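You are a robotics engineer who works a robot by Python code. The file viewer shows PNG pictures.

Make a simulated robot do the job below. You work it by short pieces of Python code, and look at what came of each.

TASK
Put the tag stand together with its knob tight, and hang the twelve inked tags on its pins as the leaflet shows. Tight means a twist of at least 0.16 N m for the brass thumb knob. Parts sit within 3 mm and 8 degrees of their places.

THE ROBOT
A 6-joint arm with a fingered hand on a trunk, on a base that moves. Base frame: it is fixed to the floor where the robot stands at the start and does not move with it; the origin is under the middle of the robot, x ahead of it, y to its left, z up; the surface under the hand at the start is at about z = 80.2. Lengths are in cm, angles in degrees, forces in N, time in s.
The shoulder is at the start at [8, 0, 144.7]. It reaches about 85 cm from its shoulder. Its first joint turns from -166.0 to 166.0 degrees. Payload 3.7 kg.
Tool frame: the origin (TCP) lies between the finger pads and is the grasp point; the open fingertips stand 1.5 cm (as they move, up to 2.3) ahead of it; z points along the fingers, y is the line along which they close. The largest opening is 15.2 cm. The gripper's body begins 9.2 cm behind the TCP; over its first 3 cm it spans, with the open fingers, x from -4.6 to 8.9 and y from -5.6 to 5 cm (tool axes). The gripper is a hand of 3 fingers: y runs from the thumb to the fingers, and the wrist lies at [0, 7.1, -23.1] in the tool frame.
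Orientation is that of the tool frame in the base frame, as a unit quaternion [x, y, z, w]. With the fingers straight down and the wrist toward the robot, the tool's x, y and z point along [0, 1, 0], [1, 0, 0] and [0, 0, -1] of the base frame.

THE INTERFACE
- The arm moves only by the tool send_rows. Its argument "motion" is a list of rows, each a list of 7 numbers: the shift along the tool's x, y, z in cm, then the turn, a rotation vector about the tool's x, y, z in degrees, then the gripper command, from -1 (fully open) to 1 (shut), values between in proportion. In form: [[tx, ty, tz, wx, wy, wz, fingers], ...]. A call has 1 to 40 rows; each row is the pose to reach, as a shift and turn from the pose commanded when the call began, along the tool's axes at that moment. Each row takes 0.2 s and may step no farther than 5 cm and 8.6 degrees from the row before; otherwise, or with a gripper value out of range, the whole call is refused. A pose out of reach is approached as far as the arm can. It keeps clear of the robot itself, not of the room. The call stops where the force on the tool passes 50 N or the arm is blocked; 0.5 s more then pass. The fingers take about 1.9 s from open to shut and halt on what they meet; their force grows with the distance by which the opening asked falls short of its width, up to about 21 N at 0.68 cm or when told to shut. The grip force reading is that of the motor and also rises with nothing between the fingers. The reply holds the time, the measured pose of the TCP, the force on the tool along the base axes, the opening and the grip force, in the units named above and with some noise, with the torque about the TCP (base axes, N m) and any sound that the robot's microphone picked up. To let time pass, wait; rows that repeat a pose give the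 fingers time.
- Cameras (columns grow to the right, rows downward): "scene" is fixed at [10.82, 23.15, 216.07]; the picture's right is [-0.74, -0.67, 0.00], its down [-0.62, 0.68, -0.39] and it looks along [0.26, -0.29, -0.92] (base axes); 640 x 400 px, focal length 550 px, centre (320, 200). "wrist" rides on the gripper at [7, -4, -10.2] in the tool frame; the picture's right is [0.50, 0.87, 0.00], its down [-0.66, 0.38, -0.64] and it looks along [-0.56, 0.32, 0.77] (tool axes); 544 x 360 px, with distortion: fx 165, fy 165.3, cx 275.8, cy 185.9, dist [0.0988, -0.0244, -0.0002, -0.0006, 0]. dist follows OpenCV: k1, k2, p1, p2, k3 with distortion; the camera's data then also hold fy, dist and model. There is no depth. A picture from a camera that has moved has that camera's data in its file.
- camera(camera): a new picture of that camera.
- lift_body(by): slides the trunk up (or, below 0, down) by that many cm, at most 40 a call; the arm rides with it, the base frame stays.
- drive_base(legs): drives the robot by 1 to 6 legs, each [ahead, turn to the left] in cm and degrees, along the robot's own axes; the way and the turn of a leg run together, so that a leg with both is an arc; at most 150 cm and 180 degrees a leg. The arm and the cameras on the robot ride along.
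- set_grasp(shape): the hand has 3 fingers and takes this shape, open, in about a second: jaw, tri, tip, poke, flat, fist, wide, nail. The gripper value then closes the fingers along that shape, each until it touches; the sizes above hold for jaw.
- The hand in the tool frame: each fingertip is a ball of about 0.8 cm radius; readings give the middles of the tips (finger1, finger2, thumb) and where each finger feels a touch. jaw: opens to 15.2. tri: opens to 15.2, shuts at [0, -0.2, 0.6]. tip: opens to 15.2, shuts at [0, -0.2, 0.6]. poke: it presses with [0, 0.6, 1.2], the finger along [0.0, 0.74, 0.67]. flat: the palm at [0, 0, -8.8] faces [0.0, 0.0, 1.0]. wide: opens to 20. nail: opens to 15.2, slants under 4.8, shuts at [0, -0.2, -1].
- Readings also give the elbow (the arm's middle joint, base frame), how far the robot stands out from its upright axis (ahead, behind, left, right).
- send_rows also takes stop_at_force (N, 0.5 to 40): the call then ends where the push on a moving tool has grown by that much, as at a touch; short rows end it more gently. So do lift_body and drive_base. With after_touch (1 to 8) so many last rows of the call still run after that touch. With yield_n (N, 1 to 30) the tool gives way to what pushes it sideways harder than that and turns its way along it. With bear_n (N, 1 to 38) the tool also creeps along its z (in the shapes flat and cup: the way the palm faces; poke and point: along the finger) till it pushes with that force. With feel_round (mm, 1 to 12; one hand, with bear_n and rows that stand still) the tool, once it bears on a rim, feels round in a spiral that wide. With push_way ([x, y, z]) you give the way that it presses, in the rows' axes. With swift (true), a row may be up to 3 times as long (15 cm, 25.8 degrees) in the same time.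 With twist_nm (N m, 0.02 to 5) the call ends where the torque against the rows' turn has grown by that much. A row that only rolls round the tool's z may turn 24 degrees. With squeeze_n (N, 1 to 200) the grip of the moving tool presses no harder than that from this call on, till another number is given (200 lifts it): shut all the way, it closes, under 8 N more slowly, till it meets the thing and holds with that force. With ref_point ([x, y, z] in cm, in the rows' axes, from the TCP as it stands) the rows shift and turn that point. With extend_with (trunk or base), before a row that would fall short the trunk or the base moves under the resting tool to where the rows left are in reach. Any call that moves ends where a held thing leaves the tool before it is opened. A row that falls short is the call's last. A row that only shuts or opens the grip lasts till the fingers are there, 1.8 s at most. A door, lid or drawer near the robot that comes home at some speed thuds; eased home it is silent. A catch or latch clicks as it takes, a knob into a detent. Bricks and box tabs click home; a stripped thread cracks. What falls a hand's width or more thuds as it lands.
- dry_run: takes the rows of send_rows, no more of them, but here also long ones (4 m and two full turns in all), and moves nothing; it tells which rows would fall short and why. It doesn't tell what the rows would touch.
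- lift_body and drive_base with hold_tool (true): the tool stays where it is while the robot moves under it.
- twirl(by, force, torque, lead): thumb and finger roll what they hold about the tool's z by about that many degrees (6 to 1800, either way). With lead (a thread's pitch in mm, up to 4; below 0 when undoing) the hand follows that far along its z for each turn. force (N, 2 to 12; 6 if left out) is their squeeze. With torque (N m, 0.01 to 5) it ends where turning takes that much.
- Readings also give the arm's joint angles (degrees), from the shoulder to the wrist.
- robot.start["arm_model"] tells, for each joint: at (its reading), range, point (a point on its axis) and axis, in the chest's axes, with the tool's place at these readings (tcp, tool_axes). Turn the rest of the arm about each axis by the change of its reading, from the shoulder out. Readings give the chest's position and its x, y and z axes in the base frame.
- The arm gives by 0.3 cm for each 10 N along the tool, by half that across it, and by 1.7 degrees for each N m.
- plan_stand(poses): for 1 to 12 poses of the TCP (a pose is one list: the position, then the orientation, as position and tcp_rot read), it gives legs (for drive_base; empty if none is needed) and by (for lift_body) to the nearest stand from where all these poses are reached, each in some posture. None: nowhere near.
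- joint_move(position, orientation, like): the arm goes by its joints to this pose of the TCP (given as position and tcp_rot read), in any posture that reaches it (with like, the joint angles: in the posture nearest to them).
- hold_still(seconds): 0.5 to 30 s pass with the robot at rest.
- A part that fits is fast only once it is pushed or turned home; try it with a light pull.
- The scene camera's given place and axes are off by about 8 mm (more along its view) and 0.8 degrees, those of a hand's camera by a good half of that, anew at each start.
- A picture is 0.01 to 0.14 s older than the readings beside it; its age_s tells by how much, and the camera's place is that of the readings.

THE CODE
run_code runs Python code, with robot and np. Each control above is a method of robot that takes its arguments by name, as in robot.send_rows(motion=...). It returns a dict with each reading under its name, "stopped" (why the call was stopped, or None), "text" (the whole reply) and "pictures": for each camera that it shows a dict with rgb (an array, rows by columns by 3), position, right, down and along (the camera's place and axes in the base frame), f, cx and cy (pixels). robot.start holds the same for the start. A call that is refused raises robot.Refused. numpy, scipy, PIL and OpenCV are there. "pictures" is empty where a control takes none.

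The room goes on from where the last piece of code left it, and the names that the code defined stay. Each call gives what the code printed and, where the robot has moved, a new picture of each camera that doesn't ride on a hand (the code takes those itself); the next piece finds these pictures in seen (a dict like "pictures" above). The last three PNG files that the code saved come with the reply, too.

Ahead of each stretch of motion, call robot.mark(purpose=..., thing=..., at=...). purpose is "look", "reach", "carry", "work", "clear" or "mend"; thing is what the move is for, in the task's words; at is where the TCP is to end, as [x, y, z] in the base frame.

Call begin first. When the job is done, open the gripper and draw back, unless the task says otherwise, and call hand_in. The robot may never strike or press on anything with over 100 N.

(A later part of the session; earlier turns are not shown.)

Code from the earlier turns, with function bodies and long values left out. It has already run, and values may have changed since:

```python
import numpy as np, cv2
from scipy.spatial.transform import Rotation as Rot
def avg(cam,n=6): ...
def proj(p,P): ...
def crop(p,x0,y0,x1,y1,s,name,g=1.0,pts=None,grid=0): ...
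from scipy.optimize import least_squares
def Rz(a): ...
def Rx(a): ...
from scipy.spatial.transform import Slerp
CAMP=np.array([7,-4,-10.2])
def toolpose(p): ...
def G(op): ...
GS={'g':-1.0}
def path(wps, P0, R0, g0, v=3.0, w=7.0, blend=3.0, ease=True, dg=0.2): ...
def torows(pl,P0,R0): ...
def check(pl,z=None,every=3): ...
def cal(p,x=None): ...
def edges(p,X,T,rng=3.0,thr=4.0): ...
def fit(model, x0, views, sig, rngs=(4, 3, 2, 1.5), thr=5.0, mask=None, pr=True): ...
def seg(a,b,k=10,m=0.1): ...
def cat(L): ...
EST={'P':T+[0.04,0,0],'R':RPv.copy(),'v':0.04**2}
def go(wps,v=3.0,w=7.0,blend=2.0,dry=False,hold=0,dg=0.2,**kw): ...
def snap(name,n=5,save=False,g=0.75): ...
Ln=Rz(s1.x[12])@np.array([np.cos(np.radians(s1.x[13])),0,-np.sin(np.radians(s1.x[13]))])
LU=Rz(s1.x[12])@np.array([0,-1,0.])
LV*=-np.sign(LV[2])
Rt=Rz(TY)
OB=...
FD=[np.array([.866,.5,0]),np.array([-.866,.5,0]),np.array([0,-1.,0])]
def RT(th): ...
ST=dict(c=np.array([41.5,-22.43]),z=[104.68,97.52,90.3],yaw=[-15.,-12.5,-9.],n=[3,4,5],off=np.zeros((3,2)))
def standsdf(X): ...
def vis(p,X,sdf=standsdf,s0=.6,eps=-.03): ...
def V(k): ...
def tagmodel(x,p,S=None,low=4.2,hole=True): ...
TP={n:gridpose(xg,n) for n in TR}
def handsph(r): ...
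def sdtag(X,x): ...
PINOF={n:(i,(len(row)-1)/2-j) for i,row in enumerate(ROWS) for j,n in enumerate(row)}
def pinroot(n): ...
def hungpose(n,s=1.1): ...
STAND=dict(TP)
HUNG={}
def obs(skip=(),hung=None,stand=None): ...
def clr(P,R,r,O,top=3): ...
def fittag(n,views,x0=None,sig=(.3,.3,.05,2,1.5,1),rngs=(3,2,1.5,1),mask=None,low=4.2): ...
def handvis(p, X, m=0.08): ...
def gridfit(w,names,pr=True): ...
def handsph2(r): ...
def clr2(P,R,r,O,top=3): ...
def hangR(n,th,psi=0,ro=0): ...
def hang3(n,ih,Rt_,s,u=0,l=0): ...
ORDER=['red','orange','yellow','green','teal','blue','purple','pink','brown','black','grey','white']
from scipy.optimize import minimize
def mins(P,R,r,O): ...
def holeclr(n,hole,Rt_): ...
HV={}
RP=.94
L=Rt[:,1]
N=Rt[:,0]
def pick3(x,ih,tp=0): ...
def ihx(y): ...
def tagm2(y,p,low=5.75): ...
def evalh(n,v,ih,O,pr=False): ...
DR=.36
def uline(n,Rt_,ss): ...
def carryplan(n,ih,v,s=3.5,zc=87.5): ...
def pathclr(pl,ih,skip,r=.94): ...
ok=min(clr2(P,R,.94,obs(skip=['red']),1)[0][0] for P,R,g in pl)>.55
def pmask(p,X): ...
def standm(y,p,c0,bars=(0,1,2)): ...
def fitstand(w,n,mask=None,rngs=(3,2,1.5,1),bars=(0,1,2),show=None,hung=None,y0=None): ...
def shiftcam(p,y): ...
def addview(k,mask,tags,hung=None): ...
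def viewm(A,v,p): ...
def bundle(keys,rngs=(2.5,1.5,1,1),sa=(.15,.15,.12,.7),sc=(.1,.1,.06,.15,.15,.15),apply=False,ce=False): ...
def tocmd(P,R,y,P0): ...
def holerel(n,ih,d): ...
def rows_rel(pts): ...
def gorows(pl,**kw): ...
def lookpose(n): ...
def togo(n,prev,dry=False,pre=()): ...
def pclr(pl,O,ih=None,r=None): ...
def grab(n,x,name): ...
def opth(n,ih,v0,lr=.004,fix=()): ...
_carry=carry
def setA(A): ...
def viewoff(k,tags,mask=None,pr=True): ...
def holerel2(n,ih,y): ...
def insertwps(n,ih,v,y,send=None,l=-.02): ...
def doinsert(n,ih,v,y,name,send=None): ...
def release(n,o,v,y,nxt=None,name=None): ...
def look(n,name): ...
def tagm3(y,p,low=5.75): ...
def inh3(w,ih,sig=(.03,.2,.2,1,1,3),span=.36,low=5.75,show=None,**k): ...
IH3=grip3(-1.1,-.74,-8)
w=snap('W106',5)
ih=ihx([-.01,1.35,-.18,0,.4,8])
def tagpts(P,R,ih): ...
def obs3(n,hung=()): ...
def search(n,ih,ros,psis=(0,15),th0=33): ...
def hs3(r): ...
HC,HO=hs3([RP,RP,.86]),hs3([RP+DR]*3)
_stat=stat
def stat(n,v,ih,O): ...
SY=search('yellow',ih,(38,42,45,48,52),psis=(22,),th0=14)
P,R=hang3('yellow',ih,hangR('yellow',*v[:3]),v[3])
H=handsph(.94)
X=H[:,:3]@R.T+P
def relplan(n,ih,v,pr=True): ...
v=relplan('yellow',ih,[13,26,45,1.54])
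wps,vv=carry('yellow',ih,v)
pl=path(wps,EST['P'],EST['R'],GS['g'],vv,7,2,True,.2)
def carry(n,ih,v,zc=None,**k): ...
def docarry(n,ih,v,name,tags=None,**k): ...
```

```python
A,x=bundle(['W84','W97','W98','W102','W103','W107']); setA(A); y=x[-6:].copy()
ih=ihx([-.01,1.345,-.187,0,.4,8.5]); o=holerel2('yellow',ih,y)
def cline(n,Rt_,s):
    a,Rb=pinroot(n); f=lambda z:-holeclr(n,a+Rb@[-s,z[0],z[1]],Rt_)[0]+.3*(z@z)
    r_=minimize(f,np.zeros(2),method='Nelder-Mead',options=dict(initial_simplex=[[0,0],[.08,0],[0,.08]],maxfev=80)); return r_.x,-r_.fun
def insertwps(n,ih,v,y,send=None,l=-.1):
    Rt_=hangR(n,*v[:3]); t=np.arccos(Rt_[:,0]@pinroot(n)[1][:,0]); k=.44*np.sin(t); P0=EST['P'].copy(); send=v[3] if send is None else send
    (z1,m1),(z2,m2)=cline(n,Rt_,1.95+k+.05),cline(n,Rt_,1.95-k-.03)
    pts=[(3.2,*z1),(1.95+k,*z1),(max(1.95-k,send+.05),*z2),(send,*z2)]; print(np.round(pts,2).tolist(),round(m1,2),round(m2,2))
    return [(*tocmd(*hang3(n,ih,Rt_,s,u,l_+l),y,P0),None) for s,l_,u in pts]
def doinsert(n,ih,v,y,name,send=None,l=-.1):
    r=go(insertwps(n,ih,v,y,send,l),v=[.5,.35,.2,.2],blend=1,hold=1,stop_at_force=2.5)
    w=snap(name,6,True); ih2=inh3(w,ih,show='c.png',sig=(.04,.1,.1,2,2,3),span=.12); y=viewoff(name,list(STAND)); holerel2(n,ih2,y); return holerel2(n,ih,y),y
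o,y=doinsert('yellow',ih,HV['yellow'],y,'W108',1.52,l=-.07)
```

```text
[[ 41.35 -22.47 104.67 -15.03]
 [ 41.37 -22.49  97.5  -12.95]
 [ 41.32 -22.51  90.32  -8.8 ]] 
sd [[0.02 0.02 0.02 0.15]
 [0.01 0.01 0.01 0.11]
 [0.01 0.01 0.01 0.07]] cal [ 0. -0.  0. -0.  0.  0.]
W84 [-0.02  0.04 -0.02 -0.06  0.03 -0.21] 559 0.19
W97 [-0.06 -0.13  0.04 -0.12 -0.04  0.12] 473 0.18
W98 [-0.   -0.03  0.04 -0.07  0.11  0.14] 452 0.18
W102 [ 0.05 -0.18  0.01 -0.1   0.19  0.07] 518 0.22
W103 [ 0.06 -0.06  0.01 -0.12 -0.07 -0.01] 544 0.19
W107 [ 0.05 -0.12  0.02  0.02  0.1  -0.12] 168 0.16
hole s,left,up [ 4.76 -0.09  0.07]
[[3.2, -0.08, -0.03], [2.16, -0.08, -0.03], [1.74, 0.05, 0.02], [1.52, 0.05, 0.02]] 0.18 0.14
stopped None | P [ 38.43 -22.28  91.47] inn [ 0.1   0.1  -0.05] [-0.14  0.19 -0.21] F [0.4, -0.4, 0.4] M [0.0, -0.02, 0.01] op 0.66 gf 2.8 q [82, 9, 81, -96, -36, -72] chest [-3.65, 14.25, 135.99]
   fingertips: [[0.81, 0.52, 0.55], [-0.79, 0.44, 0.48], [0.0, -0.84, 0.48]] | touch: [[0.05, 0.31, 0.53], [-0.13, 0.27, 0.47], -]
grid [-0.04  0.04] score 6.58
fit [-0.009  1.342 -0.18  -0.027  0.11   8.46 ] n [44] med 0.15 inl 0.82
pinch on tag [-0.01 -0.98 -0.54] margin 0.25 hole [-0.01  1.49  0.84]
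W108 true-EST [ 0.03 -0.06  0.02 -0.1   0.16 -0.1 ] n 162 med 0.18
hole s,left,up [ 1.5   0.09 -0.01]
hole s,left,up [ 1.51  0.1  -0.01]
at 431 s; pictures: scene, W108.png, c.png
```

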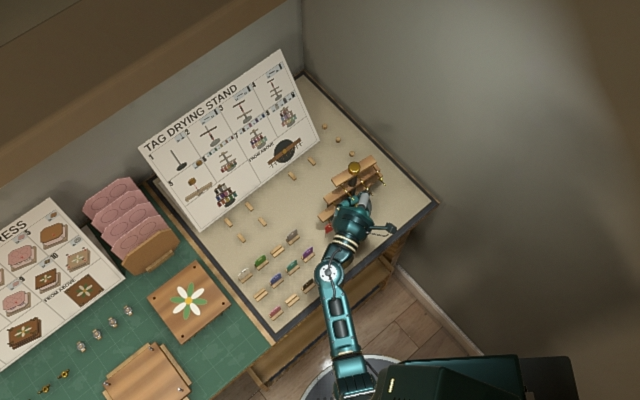

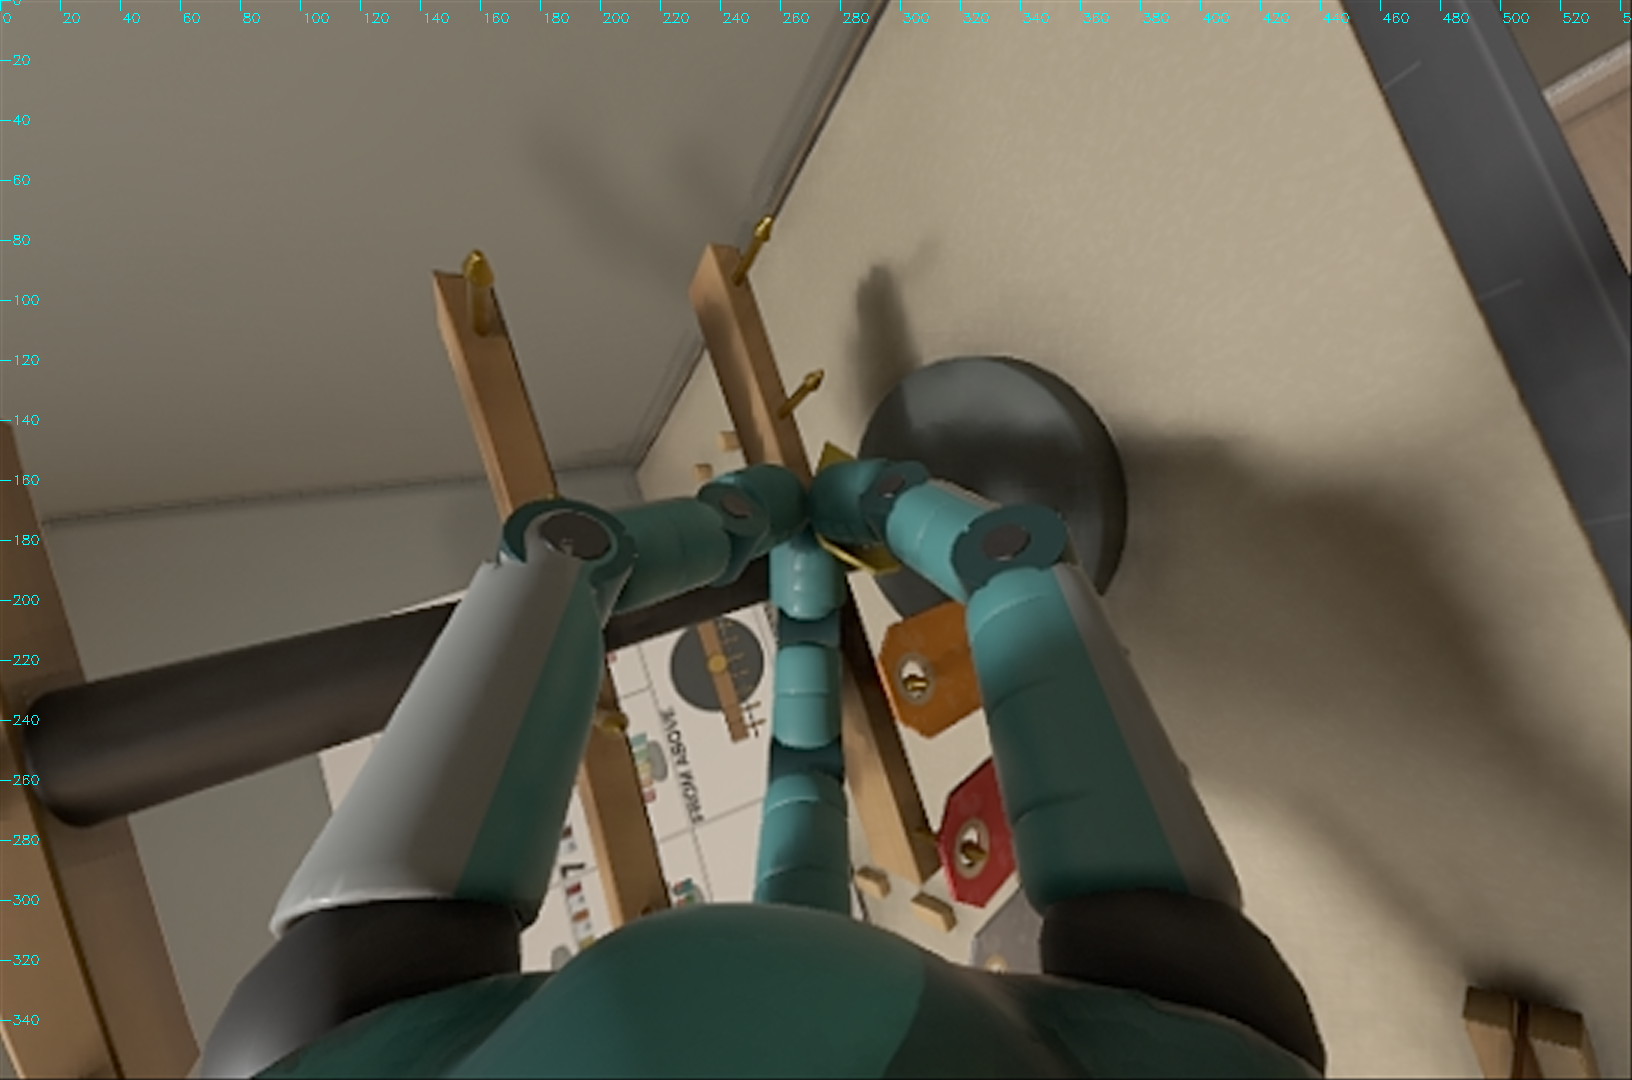

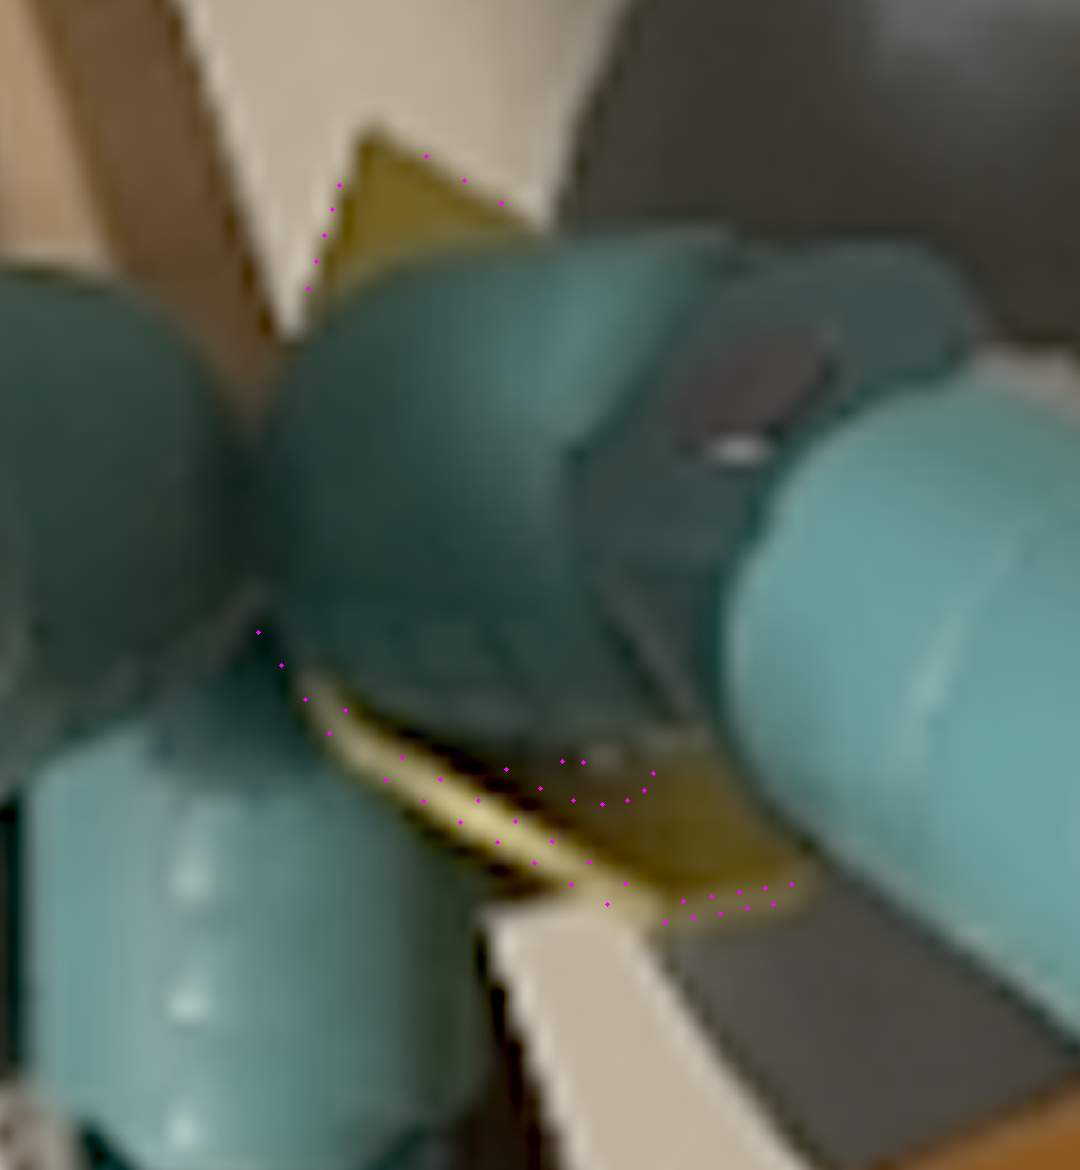

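```python
def togo(n,prev):
    Pl,Rp=lookpose(n); P0,R0=EST['P'].copy(),EST['R'].copy(); Rb=pinroot(prev)[1]; i,k=PINOF[prev]
    sl=Slerp([0,1],Rot.from_matrix([R0,Rp])); Pb=P0-Rb[:,0]*2.6+[0,0,.3]; kk=(ST['n'][i]-1)/2-k+(2-i)*.3
    Pc=Pb-Rb[:,0]*1.6+Rb[:,1]*(4.39*kk+5); Pc[2]=max(92.4,Pb[2]-.3*np.linalg.norm(Pc-Pb))
    fr=np.linalg.norm(Pc-Pb)/(np.linalg.norm(Pc-Pb)+np.linalg.norm(Pl-Pc))
    return [(Pb,R0,None),(Pc,sl(fr*.85).as_matrix(),G(1.5)),(Pl+[0,0,2.2],Rp,G(1.5)),(Pl,Rp,None)],[1.0,3.5,4,1.1]
def release(n,o,v,y,nxt=None,name=None,dn=.1):
    Rb=pinroot(n)[1]; P0=EST['P'].copy(); R0=EST['R'].copy(); e=np.array([0,-o[1],.04-o[2]]); d1=v[4:7]; d2=v[7:10]
    ds=[e+[0,0,-dn],e+d1*[.65,.7,.5],e+d1+d2*.15,e+d1+d2*.6,e+d1+d2]; gs=[G(.4)]+[G(1.05)]*4
    pl=[(P0+Rb@d,R0,g) for d,g in zip(ds,gs)]
    O=obs3(n,[m for m in HUNG]); O.pop('wall'); K=list(O)
    print('release',[ '%s %.2f'%(K[m.argmin()],m.min()) for m in[mins(P+y[:3],R,[RP,RP,.86] if g>G(.5) else [1.32]*3,O) for P,R,g in pl]])
    HUNG[n]=hungpose(n,1.8)
    if nxt is None: return pl
    Pe=pl[-1][0]; E0=EST['P']; EST['P']=Pe
    wps,vv=togo(nxt,n); EST['P']=E0
    p2=path(wps,Pe,R0,G(1.05),vv,7,2,True,.2); m=pclr([(P+y[:3],R,g) for P,R,g in p2],obs())
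    t=robot.dry_run(motion=torows(pl+p2,P0,R0))['text']
    if m<.1 or 'every row is in reach' not in t: print('NOT MOVED',t); HUNG.pop(n); return
    robot.mark(purpose='clear',thing=n+' tag',at=[float(t) for t in p2[2][0]])
    r=gorows(pl+p2[:3])
    robot.mark(purpose='reach',thing=nxt+' tag',at=[float(t) for t in pick3(STAND[nxt],IH3)[0]])
    r=gorows(p2[3:])
    xn=look(nxt,name); S=cal(avg('scene',2)); crop(S,305,150,395,245,12,'s.png',g=.7); return xn
xn=release('yellow',o,HV['yellow'],y,'green','W109',dn=.07)
```

```text
release ['own 0.07', 'own 0.10', 'stand 0.30', 'p_blue 0.37', 'p_blue 0.35']
hand 0.56:yellow/f2 0.56:yellow/f2 1.02:yellow/f2 1.46:orange/f2 1.70:orange/f2 2.05:pins/f2 3.45:red/f2 3.90:brown/f1 3.74:purple/f1 2.99:teal/f1 3.70:green/f2 2.47:green/f2 1.75:green/f1 1.09:green/f1 0.88:green/f1
ik ok True q5 [-36, -35, -46, -65, -83, -96, -98, -96] q3 [85, 89, 98, 105, 100, 84, 71, 69]
stopped None | P [ 36.2  -20.99  92.69] inn [-0.05 -0.03  0.18] [-0.36  0.    0.04] F [0.2, -1.1, 0.5] M [0.02, 0.04, -0.01] op 1.12 gf 0.0 q [82, 4, 90, -91, -36, -78] chest [-3.63, 14.22, 135.93]
   fingertips: [[1.18, 0.75, 0.61], [-1.2, 0.66, 0.54], [-0.02, -1.32, 0.61]]
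stopped None | P [47.98  3.15 88.82] inn [0.09 0.04 0.14] [ 0.03 -0.04  0.14] F [-0.3, 0.5, -0.3] M [-0.02, -0.01, -0.03] op 1.62 gf 0.1 q [53, 32, 70, -48, -97, -98] chest [-3.58, 14.2, 135.93]
   fingertips: [[1.44, 0.76, 0.59], [-1.36, 0.75, 0.55], [0.0, -1.65, 0.6]]
fit [ 0.042  0.073 -0.03 ] n [272] med 0.44 inl 0.54
fit [48.117  4.249 86.82  -7.69   0.095  0.122] n [18] med 0.11 inl 0.83
at 436 s; pictures: scene, W109.png, s.png
```

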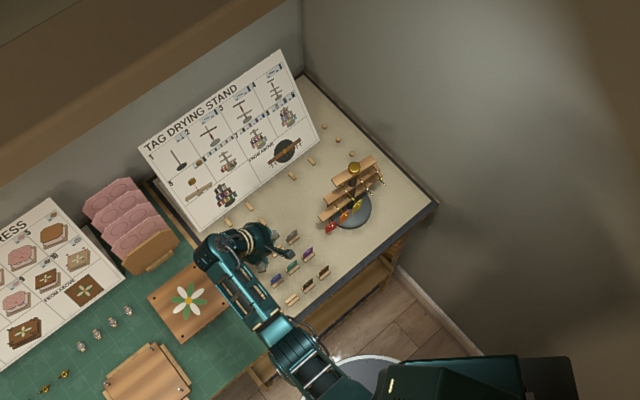

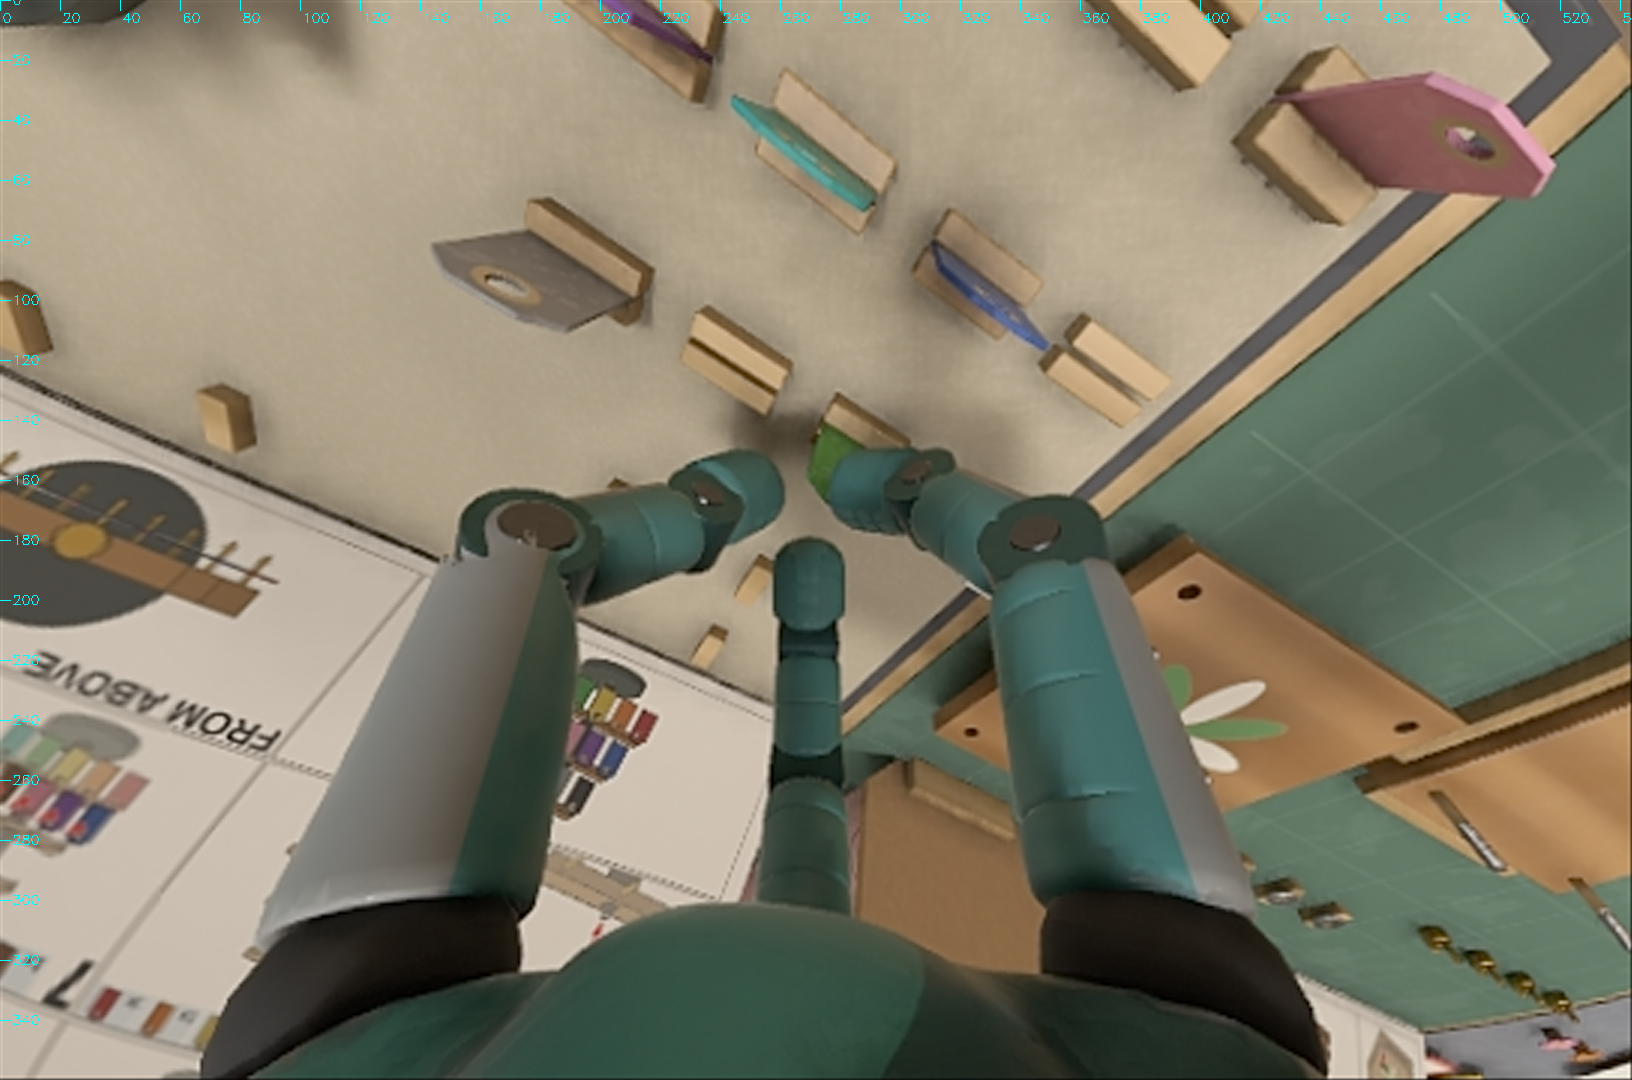

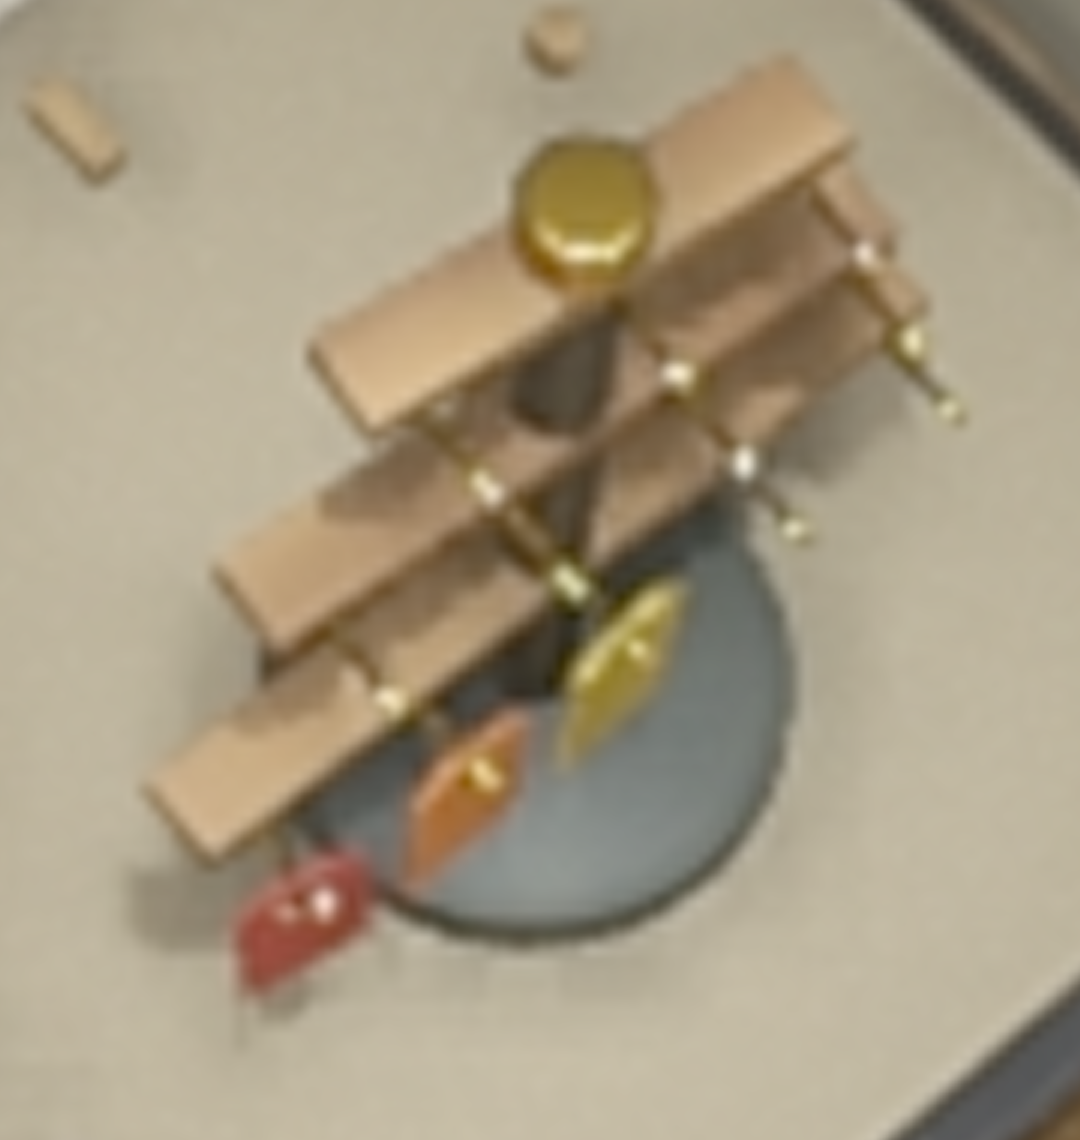

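```python
RL=np.array([1.6,.11,.95,82.28,0,0])  # half length, inner, outer, top z, dx, dy
def railm(n,p,rl,d=np.zeros(3)):
    c=np.r_[TP[n][:2]+Rt[:2,:2]@rl[4:6],rl[3]]+d; f=lambda a,b:c+Rt@np.array([a,b,0]); o=[]
    for s in(-1,1):
        o+=[seg(f(s*rl[2],-rl[0]),f(s*rl[2],rl[0]),8),seg(f(s*rl[1],-rl[0]),f(s*rl[2],-rl[0]),3,.2),seg(f(s*rl[1],rl[0]),f(s*rl[2],rl[0]),3,.2)]
    return cat(o)
def rackvis(w,X,stand):
    sdf=lambda Y:np.minimum.reduce([sdtag(Y,x)-.15 for x in stand.values()]+[standsdf(Y)])
    return handvis(w,X)&vis(w,X,sdf,s0=.3)
res=[]
for k,gone in(('W94',()),('W100',('red',)),('W104',('red','orange')),('W109',('red','orange','yellow'))):
    w=V(k); st={n:TP[n] for n in TP if n not in gone}; g=gridfit(w,list(st),pr=False)
    mdl=lambda y,p:cat([railm(n,p,y,g) for n in TP]); ok=rackvis(w,mdl(RL,w)[0],st)
    y=fit(mdl,RL,[w],[.2,.01,.2,.2,.05,.05],rngs=(3,2,1.5,1,1),thr=3,mask=lambda p,X:ok); res.append(y); print(k,np.round(g,2))
X=mdl(y,w)[0]; crop(w,150,0,480,200,5.5,'c.png',g=.7,pts=X[ok])
```

```text
Traceback (most recent call last):
  File "code231", line 12, in <module>
    w=V(k); st={n:TP[n] for n in TP if n not in gone}; g=gridfit(w,list(st),pr=False)
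                                                         ~~~~~~~^^^^^^^^^^^^^^^^^^^^^
  File "code186", line 8, in gridfit
    return fit(lambda x,p:cat([tagmodel(STAND[n]+np.r_[x[:3],0,0,0],p,low=3.5) for n in names]),[0,0,0],[w],[.3,.3,.3],rngs=(3,2,1.5,1),thr=3,mask=handvis,pr=pr)
  File "code18", line 26, in fit
    X,T=model(x,p); e,n,ok=edges(p,X,T,rg,thr)
        ~~~~~^^^^^
  File "code186", line 8, in <lambda>
    return fit(lambda x,p:cat([tagmodel(STAND[n]+np.r_[x[:3],0,0,0],p,low=3.5) for n in names]),[0,0,0],[w],[.3,.3,.3],rngs=(3,2,1.5,1),thr=3,mask=handvis,pr=pr)
                                        ~~~~~^^^
KeyError: 'yellow'
at 436 s; pictures: none, as the robot has not moved
```

```python
def gridfit(w,names,pr=True):
    return fit(lambda x,p:cat([tagmodel(TP[n]+np.r_[x[:3],0,0,0],p,low=3.5) for n in names]),[0,0,0],[w],[.3,.3,.3],rngs=(3,2,1.5,1),thr=3,mask=handvis,pr=pr)
res=[]
for k,gone in(('W94',('red',)),('W100',('red',)),('W104',('red','orange')),('W109',('red','orange','yellow'))):
    w=V(k); st={n:TP[n] for n in TP if n not in gone}; g=gridfit(w,list(st),pr=False)
    mdl=lambda y,p:cat([railm(n,p,y,g) for n in TP]); ok=rackvis(w,mdl(RL,w)[0],st)
    y=fit(mdl,RL,[w],[.2,.01,.2,.2,.05,.05],rngs=(3,2,1.5,1,1),thr=3,mask=lambda p,X:ok); res.append(y); print(k,np.round(g,2))
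X=mdl(y,w)[0]; crop(w,150,0,480,200,5.5,'c.png',g=.7,pts=X[ok])
```

```text
fit [ 1.658  0.11   0.888 82.226 -0.049  0.054] n [169] med 0.21 inl 0.86
W94 [ 0.08  0.01 -0.03]
fit [ 1.679  0.11   0.926 82.228 -0.01  -0.004] n [91] med 0.2 inl 0.9
W100 [ 0.13 -0.01 -0.03]
fit [ 1.659  0.11   0.881 82.188  0.033 -0.01 ] n [185] med 0.23 inl 0.79
W104 [ 0.08  0.1  -0.02]
fit [ 1.658  0.11   0.88  82.158  0.016 -0.001] n [178] med 0.31 inl 0.72
W109 [ 0.04  0.07 -0.03]
at 436 s; pictures: c.png
```

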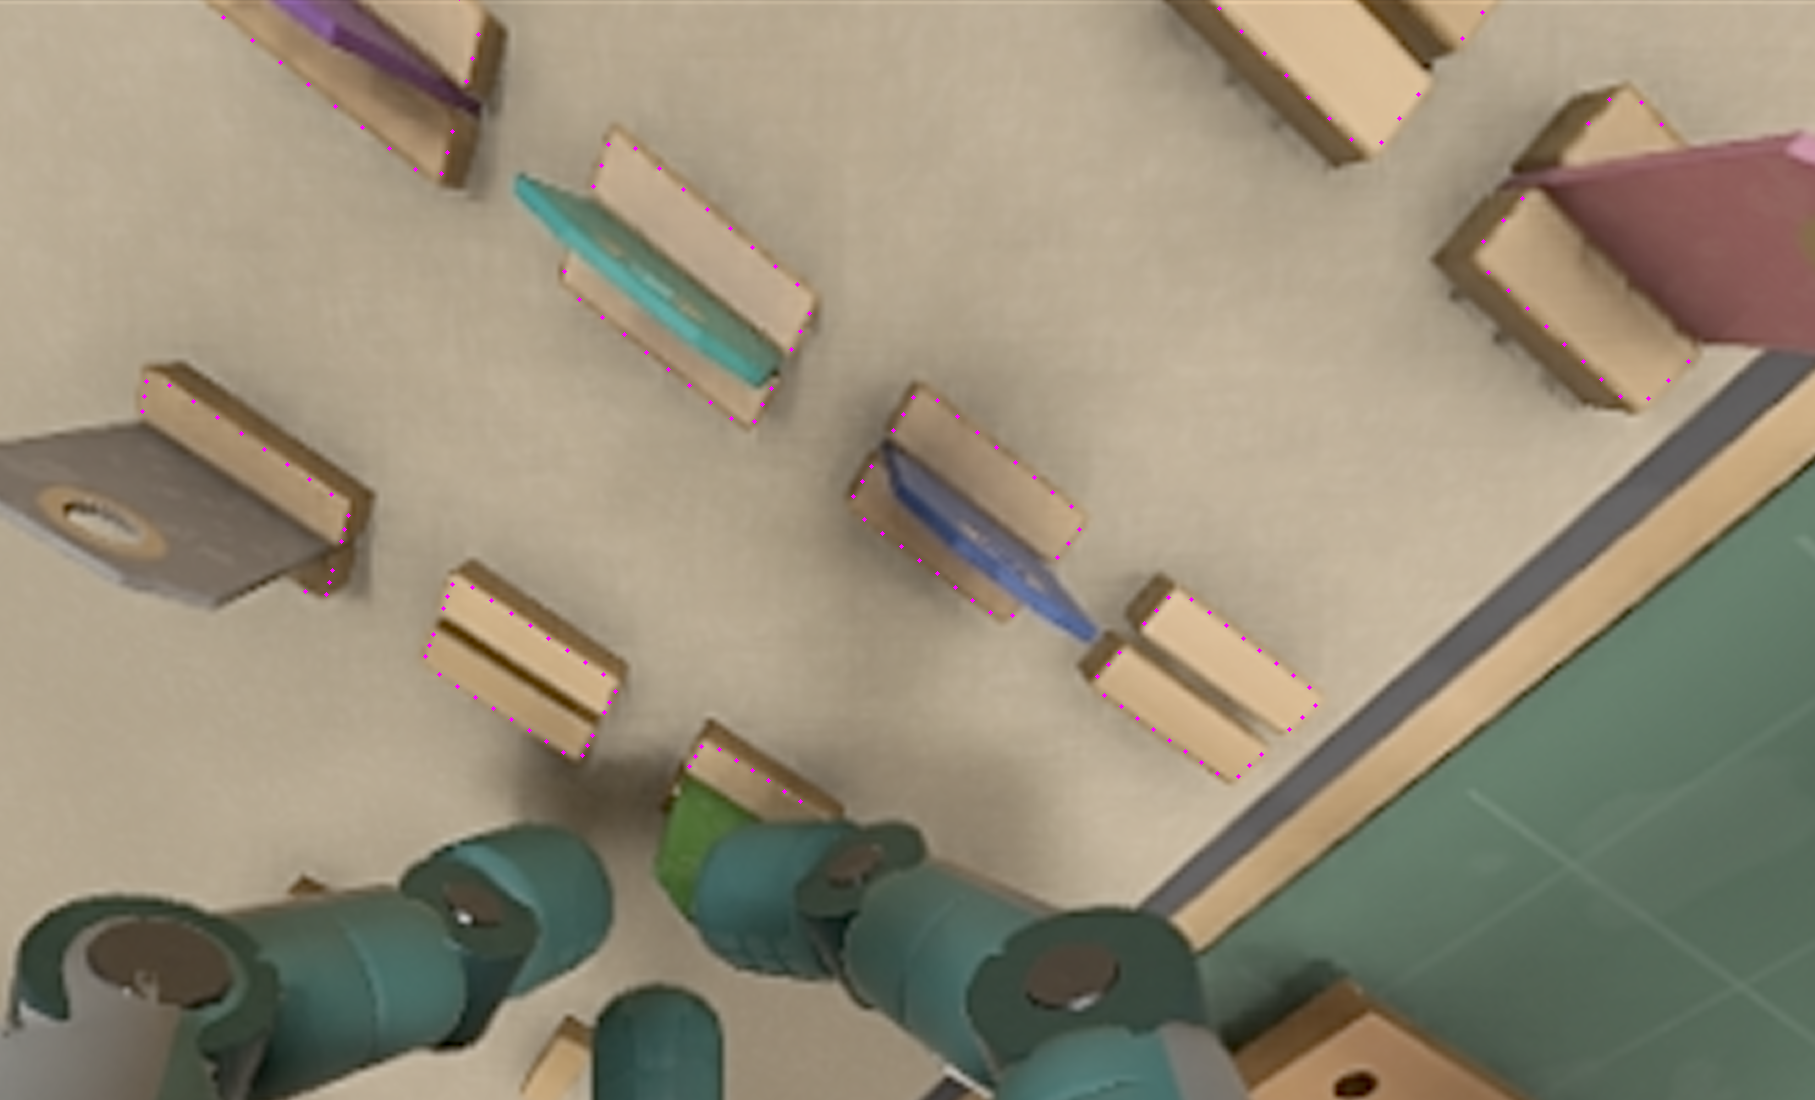

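```python
RL=np.array([1.662,.11,.89,82.225,0,0.01])
def rackoff(w,stand,pr=True):
    good={n:x for n,x in stand.items() if abs((w['position']-x[:3])@N)/np.linalg.norm(w['position']-x[:3])>.17}
    X,T=cat([railm(n,w,RL) for n in TP]+[tagmodel(TP[n],w,low=3.5) for n in good]); nr=12*28
    sdf=lambda Y:np.minimum.reduce([sdtag(Y,x)-.02 for x in stand.values()]+[standsdf(Y)])
    ok0=np.r_[rackvis(w,X[:nr],stand),handvis(w,X[nr:])&vis(w,X[nr:],sdf)]; y=np.zeros(6); sig=np.array([.15,.15,.15,.15,.15,.15])
    for rg in(3,2,1.5,1,1):
        e,n_,ok=edges(shiftcam(w,y),X,T,rg,3); ok&=ok0
        def f(y): r=((proj(shiftcam(w,y),X)-e)*n_).sum(1)[ok]/.3; return np.r_[np.sign(r)*np.sqrt(np.log1p(r*r))*.6,y/sig]
        y=least_squares(f,y,x_scale=sig).x
    r_=((proj(shiftcam(w,y),X)-e)*n_).sum(1)[ok]
    if pr: print('rack true-EST',np.round(y,2),'n',ok.sum(),'med',np.round(np.median(np.abs(r_)),2))
    return y
def locate(n,w):
    y=rackoff(w,STAND); x0=STAND[n].copy(); P0=toolpose(w['raw'])[0]; x0[:3]=tocmd(x0[:3],np.eye(3),y,P0)[0]; print('by rack',np.round(x0[:3],2))
    return fittag(n,[w],x0=x0,mask=handvis,sig=(.05,.05,.01,.5,.5,.5),rngs=(1.5,1,1))
def look(n,name): return locate(n,snap(name,5,True))
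for k,gone in(('W94',('red',)),('W100',('red',)),('W104',('red','orange'))): rackoff(V(k),{n:TP[n] for n in TP if n not in gone})
xn=locate('green',V('W109'))
ih=grab('green',xn,'W110')
SG=search('green',ih,(-8,0,10,20,30,45),psis=(5,),th0=33)
```

```text
rack true-EST [-0.08 -0.06  0.01  0.05 -0.26  0.14] n 479 med 0.21
rack true-EST [-0.13 -0.    0.02  0.06 -0.17  0.04] n 356 med 0.15
rack true-EST [-0.11 -0.07  0.08 -0.15 -0.02 -0.01] n 301 med 0.21
rack true-EST [-0.05 -0.01 -0.01 -0.23 -0.02  0.21] n 318 med 0.3
by rack [48.12  4.22 86.86]
fit [48.093  4.239 86.864 -7.752  0.083  0.216] n [18] med 0.11 inl 0.83
Traceback (most recent call last):
  File "code215", line 3, in grab
    Pp,Rp=pick3(x,IH3,1); O=obs(stand={**STAND,n:x}); print('room',clr2(Pp+L*.28,Rp,1.5,O),clr2(Pp,Rp,1.05,O,5)[2:])
                                                                   ~~~~^^^^^^^^^^^^^^^^^^^
  File "code190", line 12, in clr2
    d=f(X)-H[:,3]; i=d.argmin(); o.append((round(float(d[i]),2),k+'/'+PN[int(H[i,4])]))
      ~^^^
  File "code72", line 12, in <lambda>
    'leaflet':lambda X:sdbox(X,LC-LU*20.8-LV*14.2+Ln*.15,RL,[20.8,14.2,.15]),
                       ~~~~~^^^^^^^^^^^^^^^^^^^^^^^^^^^^^^^^^^^^^^^^^^^^^^^^
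  File "code72", line 6, in sdbox
    q=np.abs((X-np.array(c))@R)-np.array(h); return np.linalg.norm(np.maximum(q,0),axis=-1)+np.minimum(q.max(-1),0)
             ~~~~~~~~~~~~~~~^~
ValueError: matmul: Input operand 1 has a mismatch in its core dimension 0, with gufunc signature (n?,k),(k,m?)->(n?,m?) (size 6 is different from 3)
at 436 s; pictures: none, as the robot has not moved
```

```python
RAIL=RL.copy(); RL=np.c_[LU,LV,Ln]; print(np.round(RL,2),np.round(RL.T@RL,2).diagonal())
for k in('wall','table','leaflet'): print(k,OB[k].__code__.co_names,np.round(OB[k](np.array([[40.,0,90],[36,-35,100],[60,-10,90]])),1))
def rackoff(w,stand,pr=True):
    good={n:x for n,x in stand.items() if abs((w['position']-x[:3])@N)/np.linalg.norm(w['position']-x[:3])>.17}
    X,T=cat([railm(n,w,RAIL) for n in TP]+[tagmodel(TP[n],w,low=3.5) for n in good]); nr=12*28
    sdf=lambda Y:np.minimum.reduce([sdtag(Y,x)-.02 for x in stand.values()]+[standsdf(Y)])
    ok0=np.r_[rackvis(w,X[:nr],stand),handvis(w,X[nr:])&vis(w,X[nr:],sdf)] if good else rackvis(w,X,stand); y=np.zeros(6); sig=np.array([.15,.15,.1,.15,.15,.15])
    for rg in(3,2,1.5,1,1):
        e,n_,ok=edges(shiftcam(w,y),X,T,rg,3); ok&=ok0
        def f(y): r=((proj(shiftcam(w,y),X)-e)*n_).sum(1)[ok]/.3; return np.r_[np.sign(r)*np.sqrt(np.log1p(r*r))*.6,y/sig]
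        y=least_squares(f,y,x_scale=sig).x
    r_=((proj(shiftcam(w,y),X)-e)*n_).sum(1)[ok]
    if pr: print('rack true-EST',np.round(y,2),'n',ok.sum(),'med',np.round(np.median(np.abs(r_)),2))
    return y
xn[2]=86.82
ih=grab('green',xn,'W110')
SG=search('green',ih,(-8,0,10,20,30,45),psis=(5,),th0=33)
```

```text
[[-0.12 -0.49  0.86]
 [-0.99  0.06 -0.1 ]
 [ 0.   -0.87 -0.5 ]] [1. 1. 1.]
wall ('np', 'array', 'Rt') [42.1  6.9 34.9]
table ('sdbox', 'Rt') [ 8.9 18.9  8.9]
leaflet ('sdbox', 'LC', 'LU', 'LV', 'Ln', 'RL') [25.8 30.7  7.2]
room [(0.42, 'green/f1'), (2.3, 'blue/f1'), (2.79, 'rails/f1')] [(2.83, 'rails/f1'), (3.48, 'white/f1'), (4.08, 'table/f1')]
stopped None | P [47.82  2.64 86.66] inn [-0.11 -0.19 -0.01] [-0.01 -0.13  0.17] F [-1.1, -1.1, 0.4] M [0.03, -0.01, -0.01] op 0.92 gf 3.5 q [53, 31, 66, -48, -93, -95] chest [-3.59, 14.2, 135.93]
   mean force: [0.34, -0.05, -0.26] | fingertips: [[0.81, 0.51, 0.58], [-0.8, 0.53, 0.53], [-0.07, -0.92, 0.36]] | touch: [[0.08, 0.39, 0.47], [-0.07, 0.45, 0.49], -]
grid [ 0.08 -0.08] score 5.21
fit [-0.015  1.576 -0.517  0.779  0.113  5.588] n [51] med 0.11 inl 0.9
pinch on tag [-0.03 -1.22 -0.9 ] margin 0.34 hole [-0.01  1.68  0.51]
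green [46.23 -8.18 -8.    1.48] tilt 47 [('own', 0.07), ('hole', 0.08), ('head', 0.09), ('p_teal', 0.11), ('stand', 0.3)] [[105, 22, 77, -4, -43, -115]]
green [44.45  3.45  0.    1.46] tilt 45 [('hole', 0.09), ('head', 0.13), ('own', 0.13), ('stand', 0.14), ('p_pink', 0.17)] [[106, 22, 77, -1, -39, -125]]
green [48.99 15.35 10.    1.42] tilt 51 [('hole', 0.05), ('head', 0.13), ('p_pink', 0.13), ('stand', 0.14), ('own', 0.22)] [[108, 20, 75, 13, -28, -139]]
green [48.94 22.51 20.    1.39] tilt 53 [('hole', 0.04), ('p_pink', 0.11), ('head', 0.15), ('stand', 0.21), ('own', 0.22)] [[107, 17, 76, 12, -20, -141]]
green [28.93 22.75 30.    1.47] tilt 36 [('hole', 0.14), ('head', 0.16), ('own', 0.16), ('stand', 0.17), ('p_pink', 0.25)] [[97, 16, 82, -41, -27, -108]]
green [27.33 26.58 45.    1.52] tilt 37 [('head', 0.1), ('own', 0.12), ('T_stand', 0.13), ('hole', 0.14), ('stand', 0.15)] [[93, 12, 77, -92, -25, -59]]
at 443 s; pictures: scene, c.png
```

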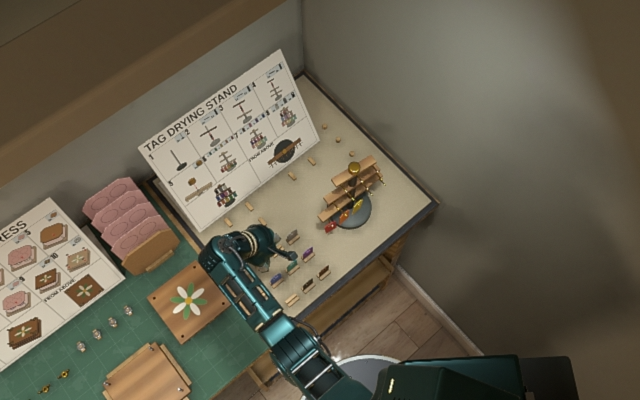

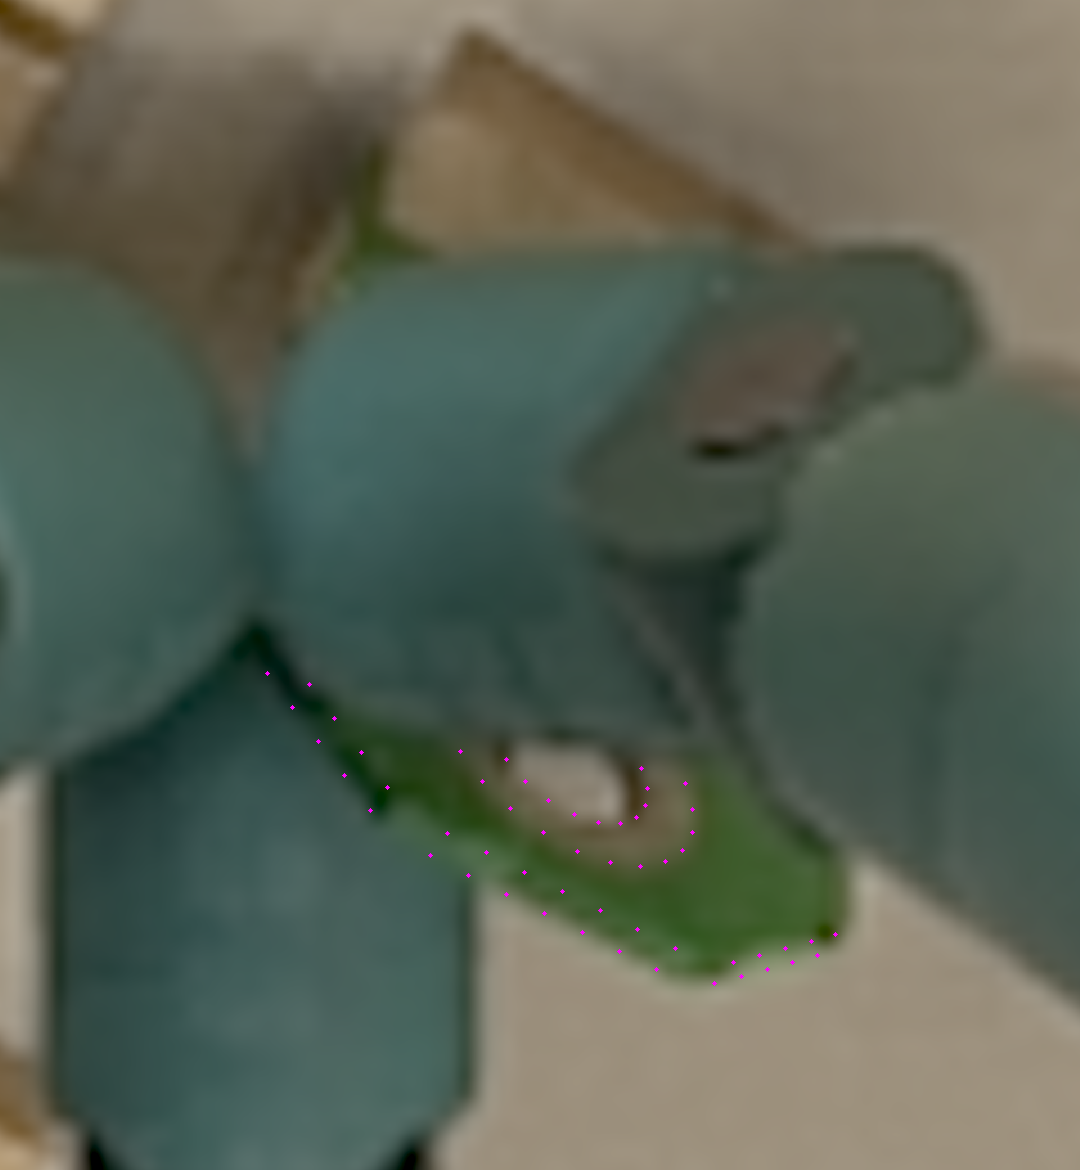

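```python
xy=hungpose('yellow',1.7); xy[3]+=28; HUNG['yellow']=xy
SG=search('green',ih,(32,36),psis=(23,),th0=25)
v=relplan('green',ih,SG[32]); HV['green']=v
ih2,y=docarry('green',ih,v,'W111')
```

```text
green [28.49 24.27 32.    1.46] tilt 37 [('hole', 0.14), ('own', 0.17), ('head', 0.17), ('stand', 0.17), ('T_stand', 0.36)] [[96, 15, 82, -44, -25, -105]]
green [27.5  26.81 36.    1.44] tilt 38 [('hole', 0.14), ('own', 0.17), ('head', 0.18), ('stand', 0.19), ('T_stand', 0.21)] [[96, 14, 81, -54, -21, -97]]
d1 [-0.31 -0.02  0.32] d2 [-0.12  0.18  0.78] ['stand 0.30', 'stand 0.35', 'p_pink 0.35', 'p_pink 0.40'] [0.56 0.56 0.35 0.52]
hand 2.76:blue/f1 3.13:blue/f1 3.80:blue/f1 5.06:blue/f1 5.96:blue/f1 5.64:teal/f1 5.51:teal/f1 5.71:purple/f1 5.07:red/thumb 4.73:red/f2 4.39:pins/f2 3.80:pins/f2 3.51:pins/f2 3.41:pins/f2 3.27:pins/f2 2.59:pins/f2 1.87:pins/f2 1.30:pins/f2 1.10:pins/f2
tag -0.58:rails -0.25:rails 1.24:rails 2.53:white 3.95:white 3.75:teal 1.87:teal 1.38:purple 2.60:purple 2.54:pins 2.45:orange 2.55:orange 2.12:yellow 2.42:yellow 2.75:pins 2.64:foot 2.48:pins 1.95:pins 1.78:pins
ik ok True q5 [-93, -96, -100, -90, -69, -52, -39, -27, -23, -23] q3 [66, 72, 85, 104, 115, 113, 105, 95, 88, 87]
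stopped None | P [ 34.45 -26.94  91.18] inn [-0.06  0.22  0.05] [ 0.12  0.04 -0.25] F [0.1, -0.4, 0.4] M [0.0, 0.03, 0.02] op 0.92 gf 2.8 q [100, 11, 88, -36, -24, -114] chest [-3.59, 14.18, 135.93]
   fingertips: [[0.81, 0.51, 0.58], [-0.8, 0.53, 0.53], [-0.07, -0.92, 0.36]] | touch: [[0.1, 0.44, 0.51], [-0.11, 0.44, 0.41], -]
grid [-0.04  0.04] score 7.0
fit [-0.017  1.551 -0.467  1.528  0.727  6.355] n [49] med 0.17 inl 0.88
pinch on tag [-0.03 -1.2  -0.84] margin 0.31 hole [-0.    1.66  0.56]
W111 true-EST [ 0.05 -0.1  -0.03  0.06  0.05  0.06] n 95 med 0.17
hole s,left,up [4.69 0.06 0.04]
at 447 s; pictures: scene, W111.png, c.png
```

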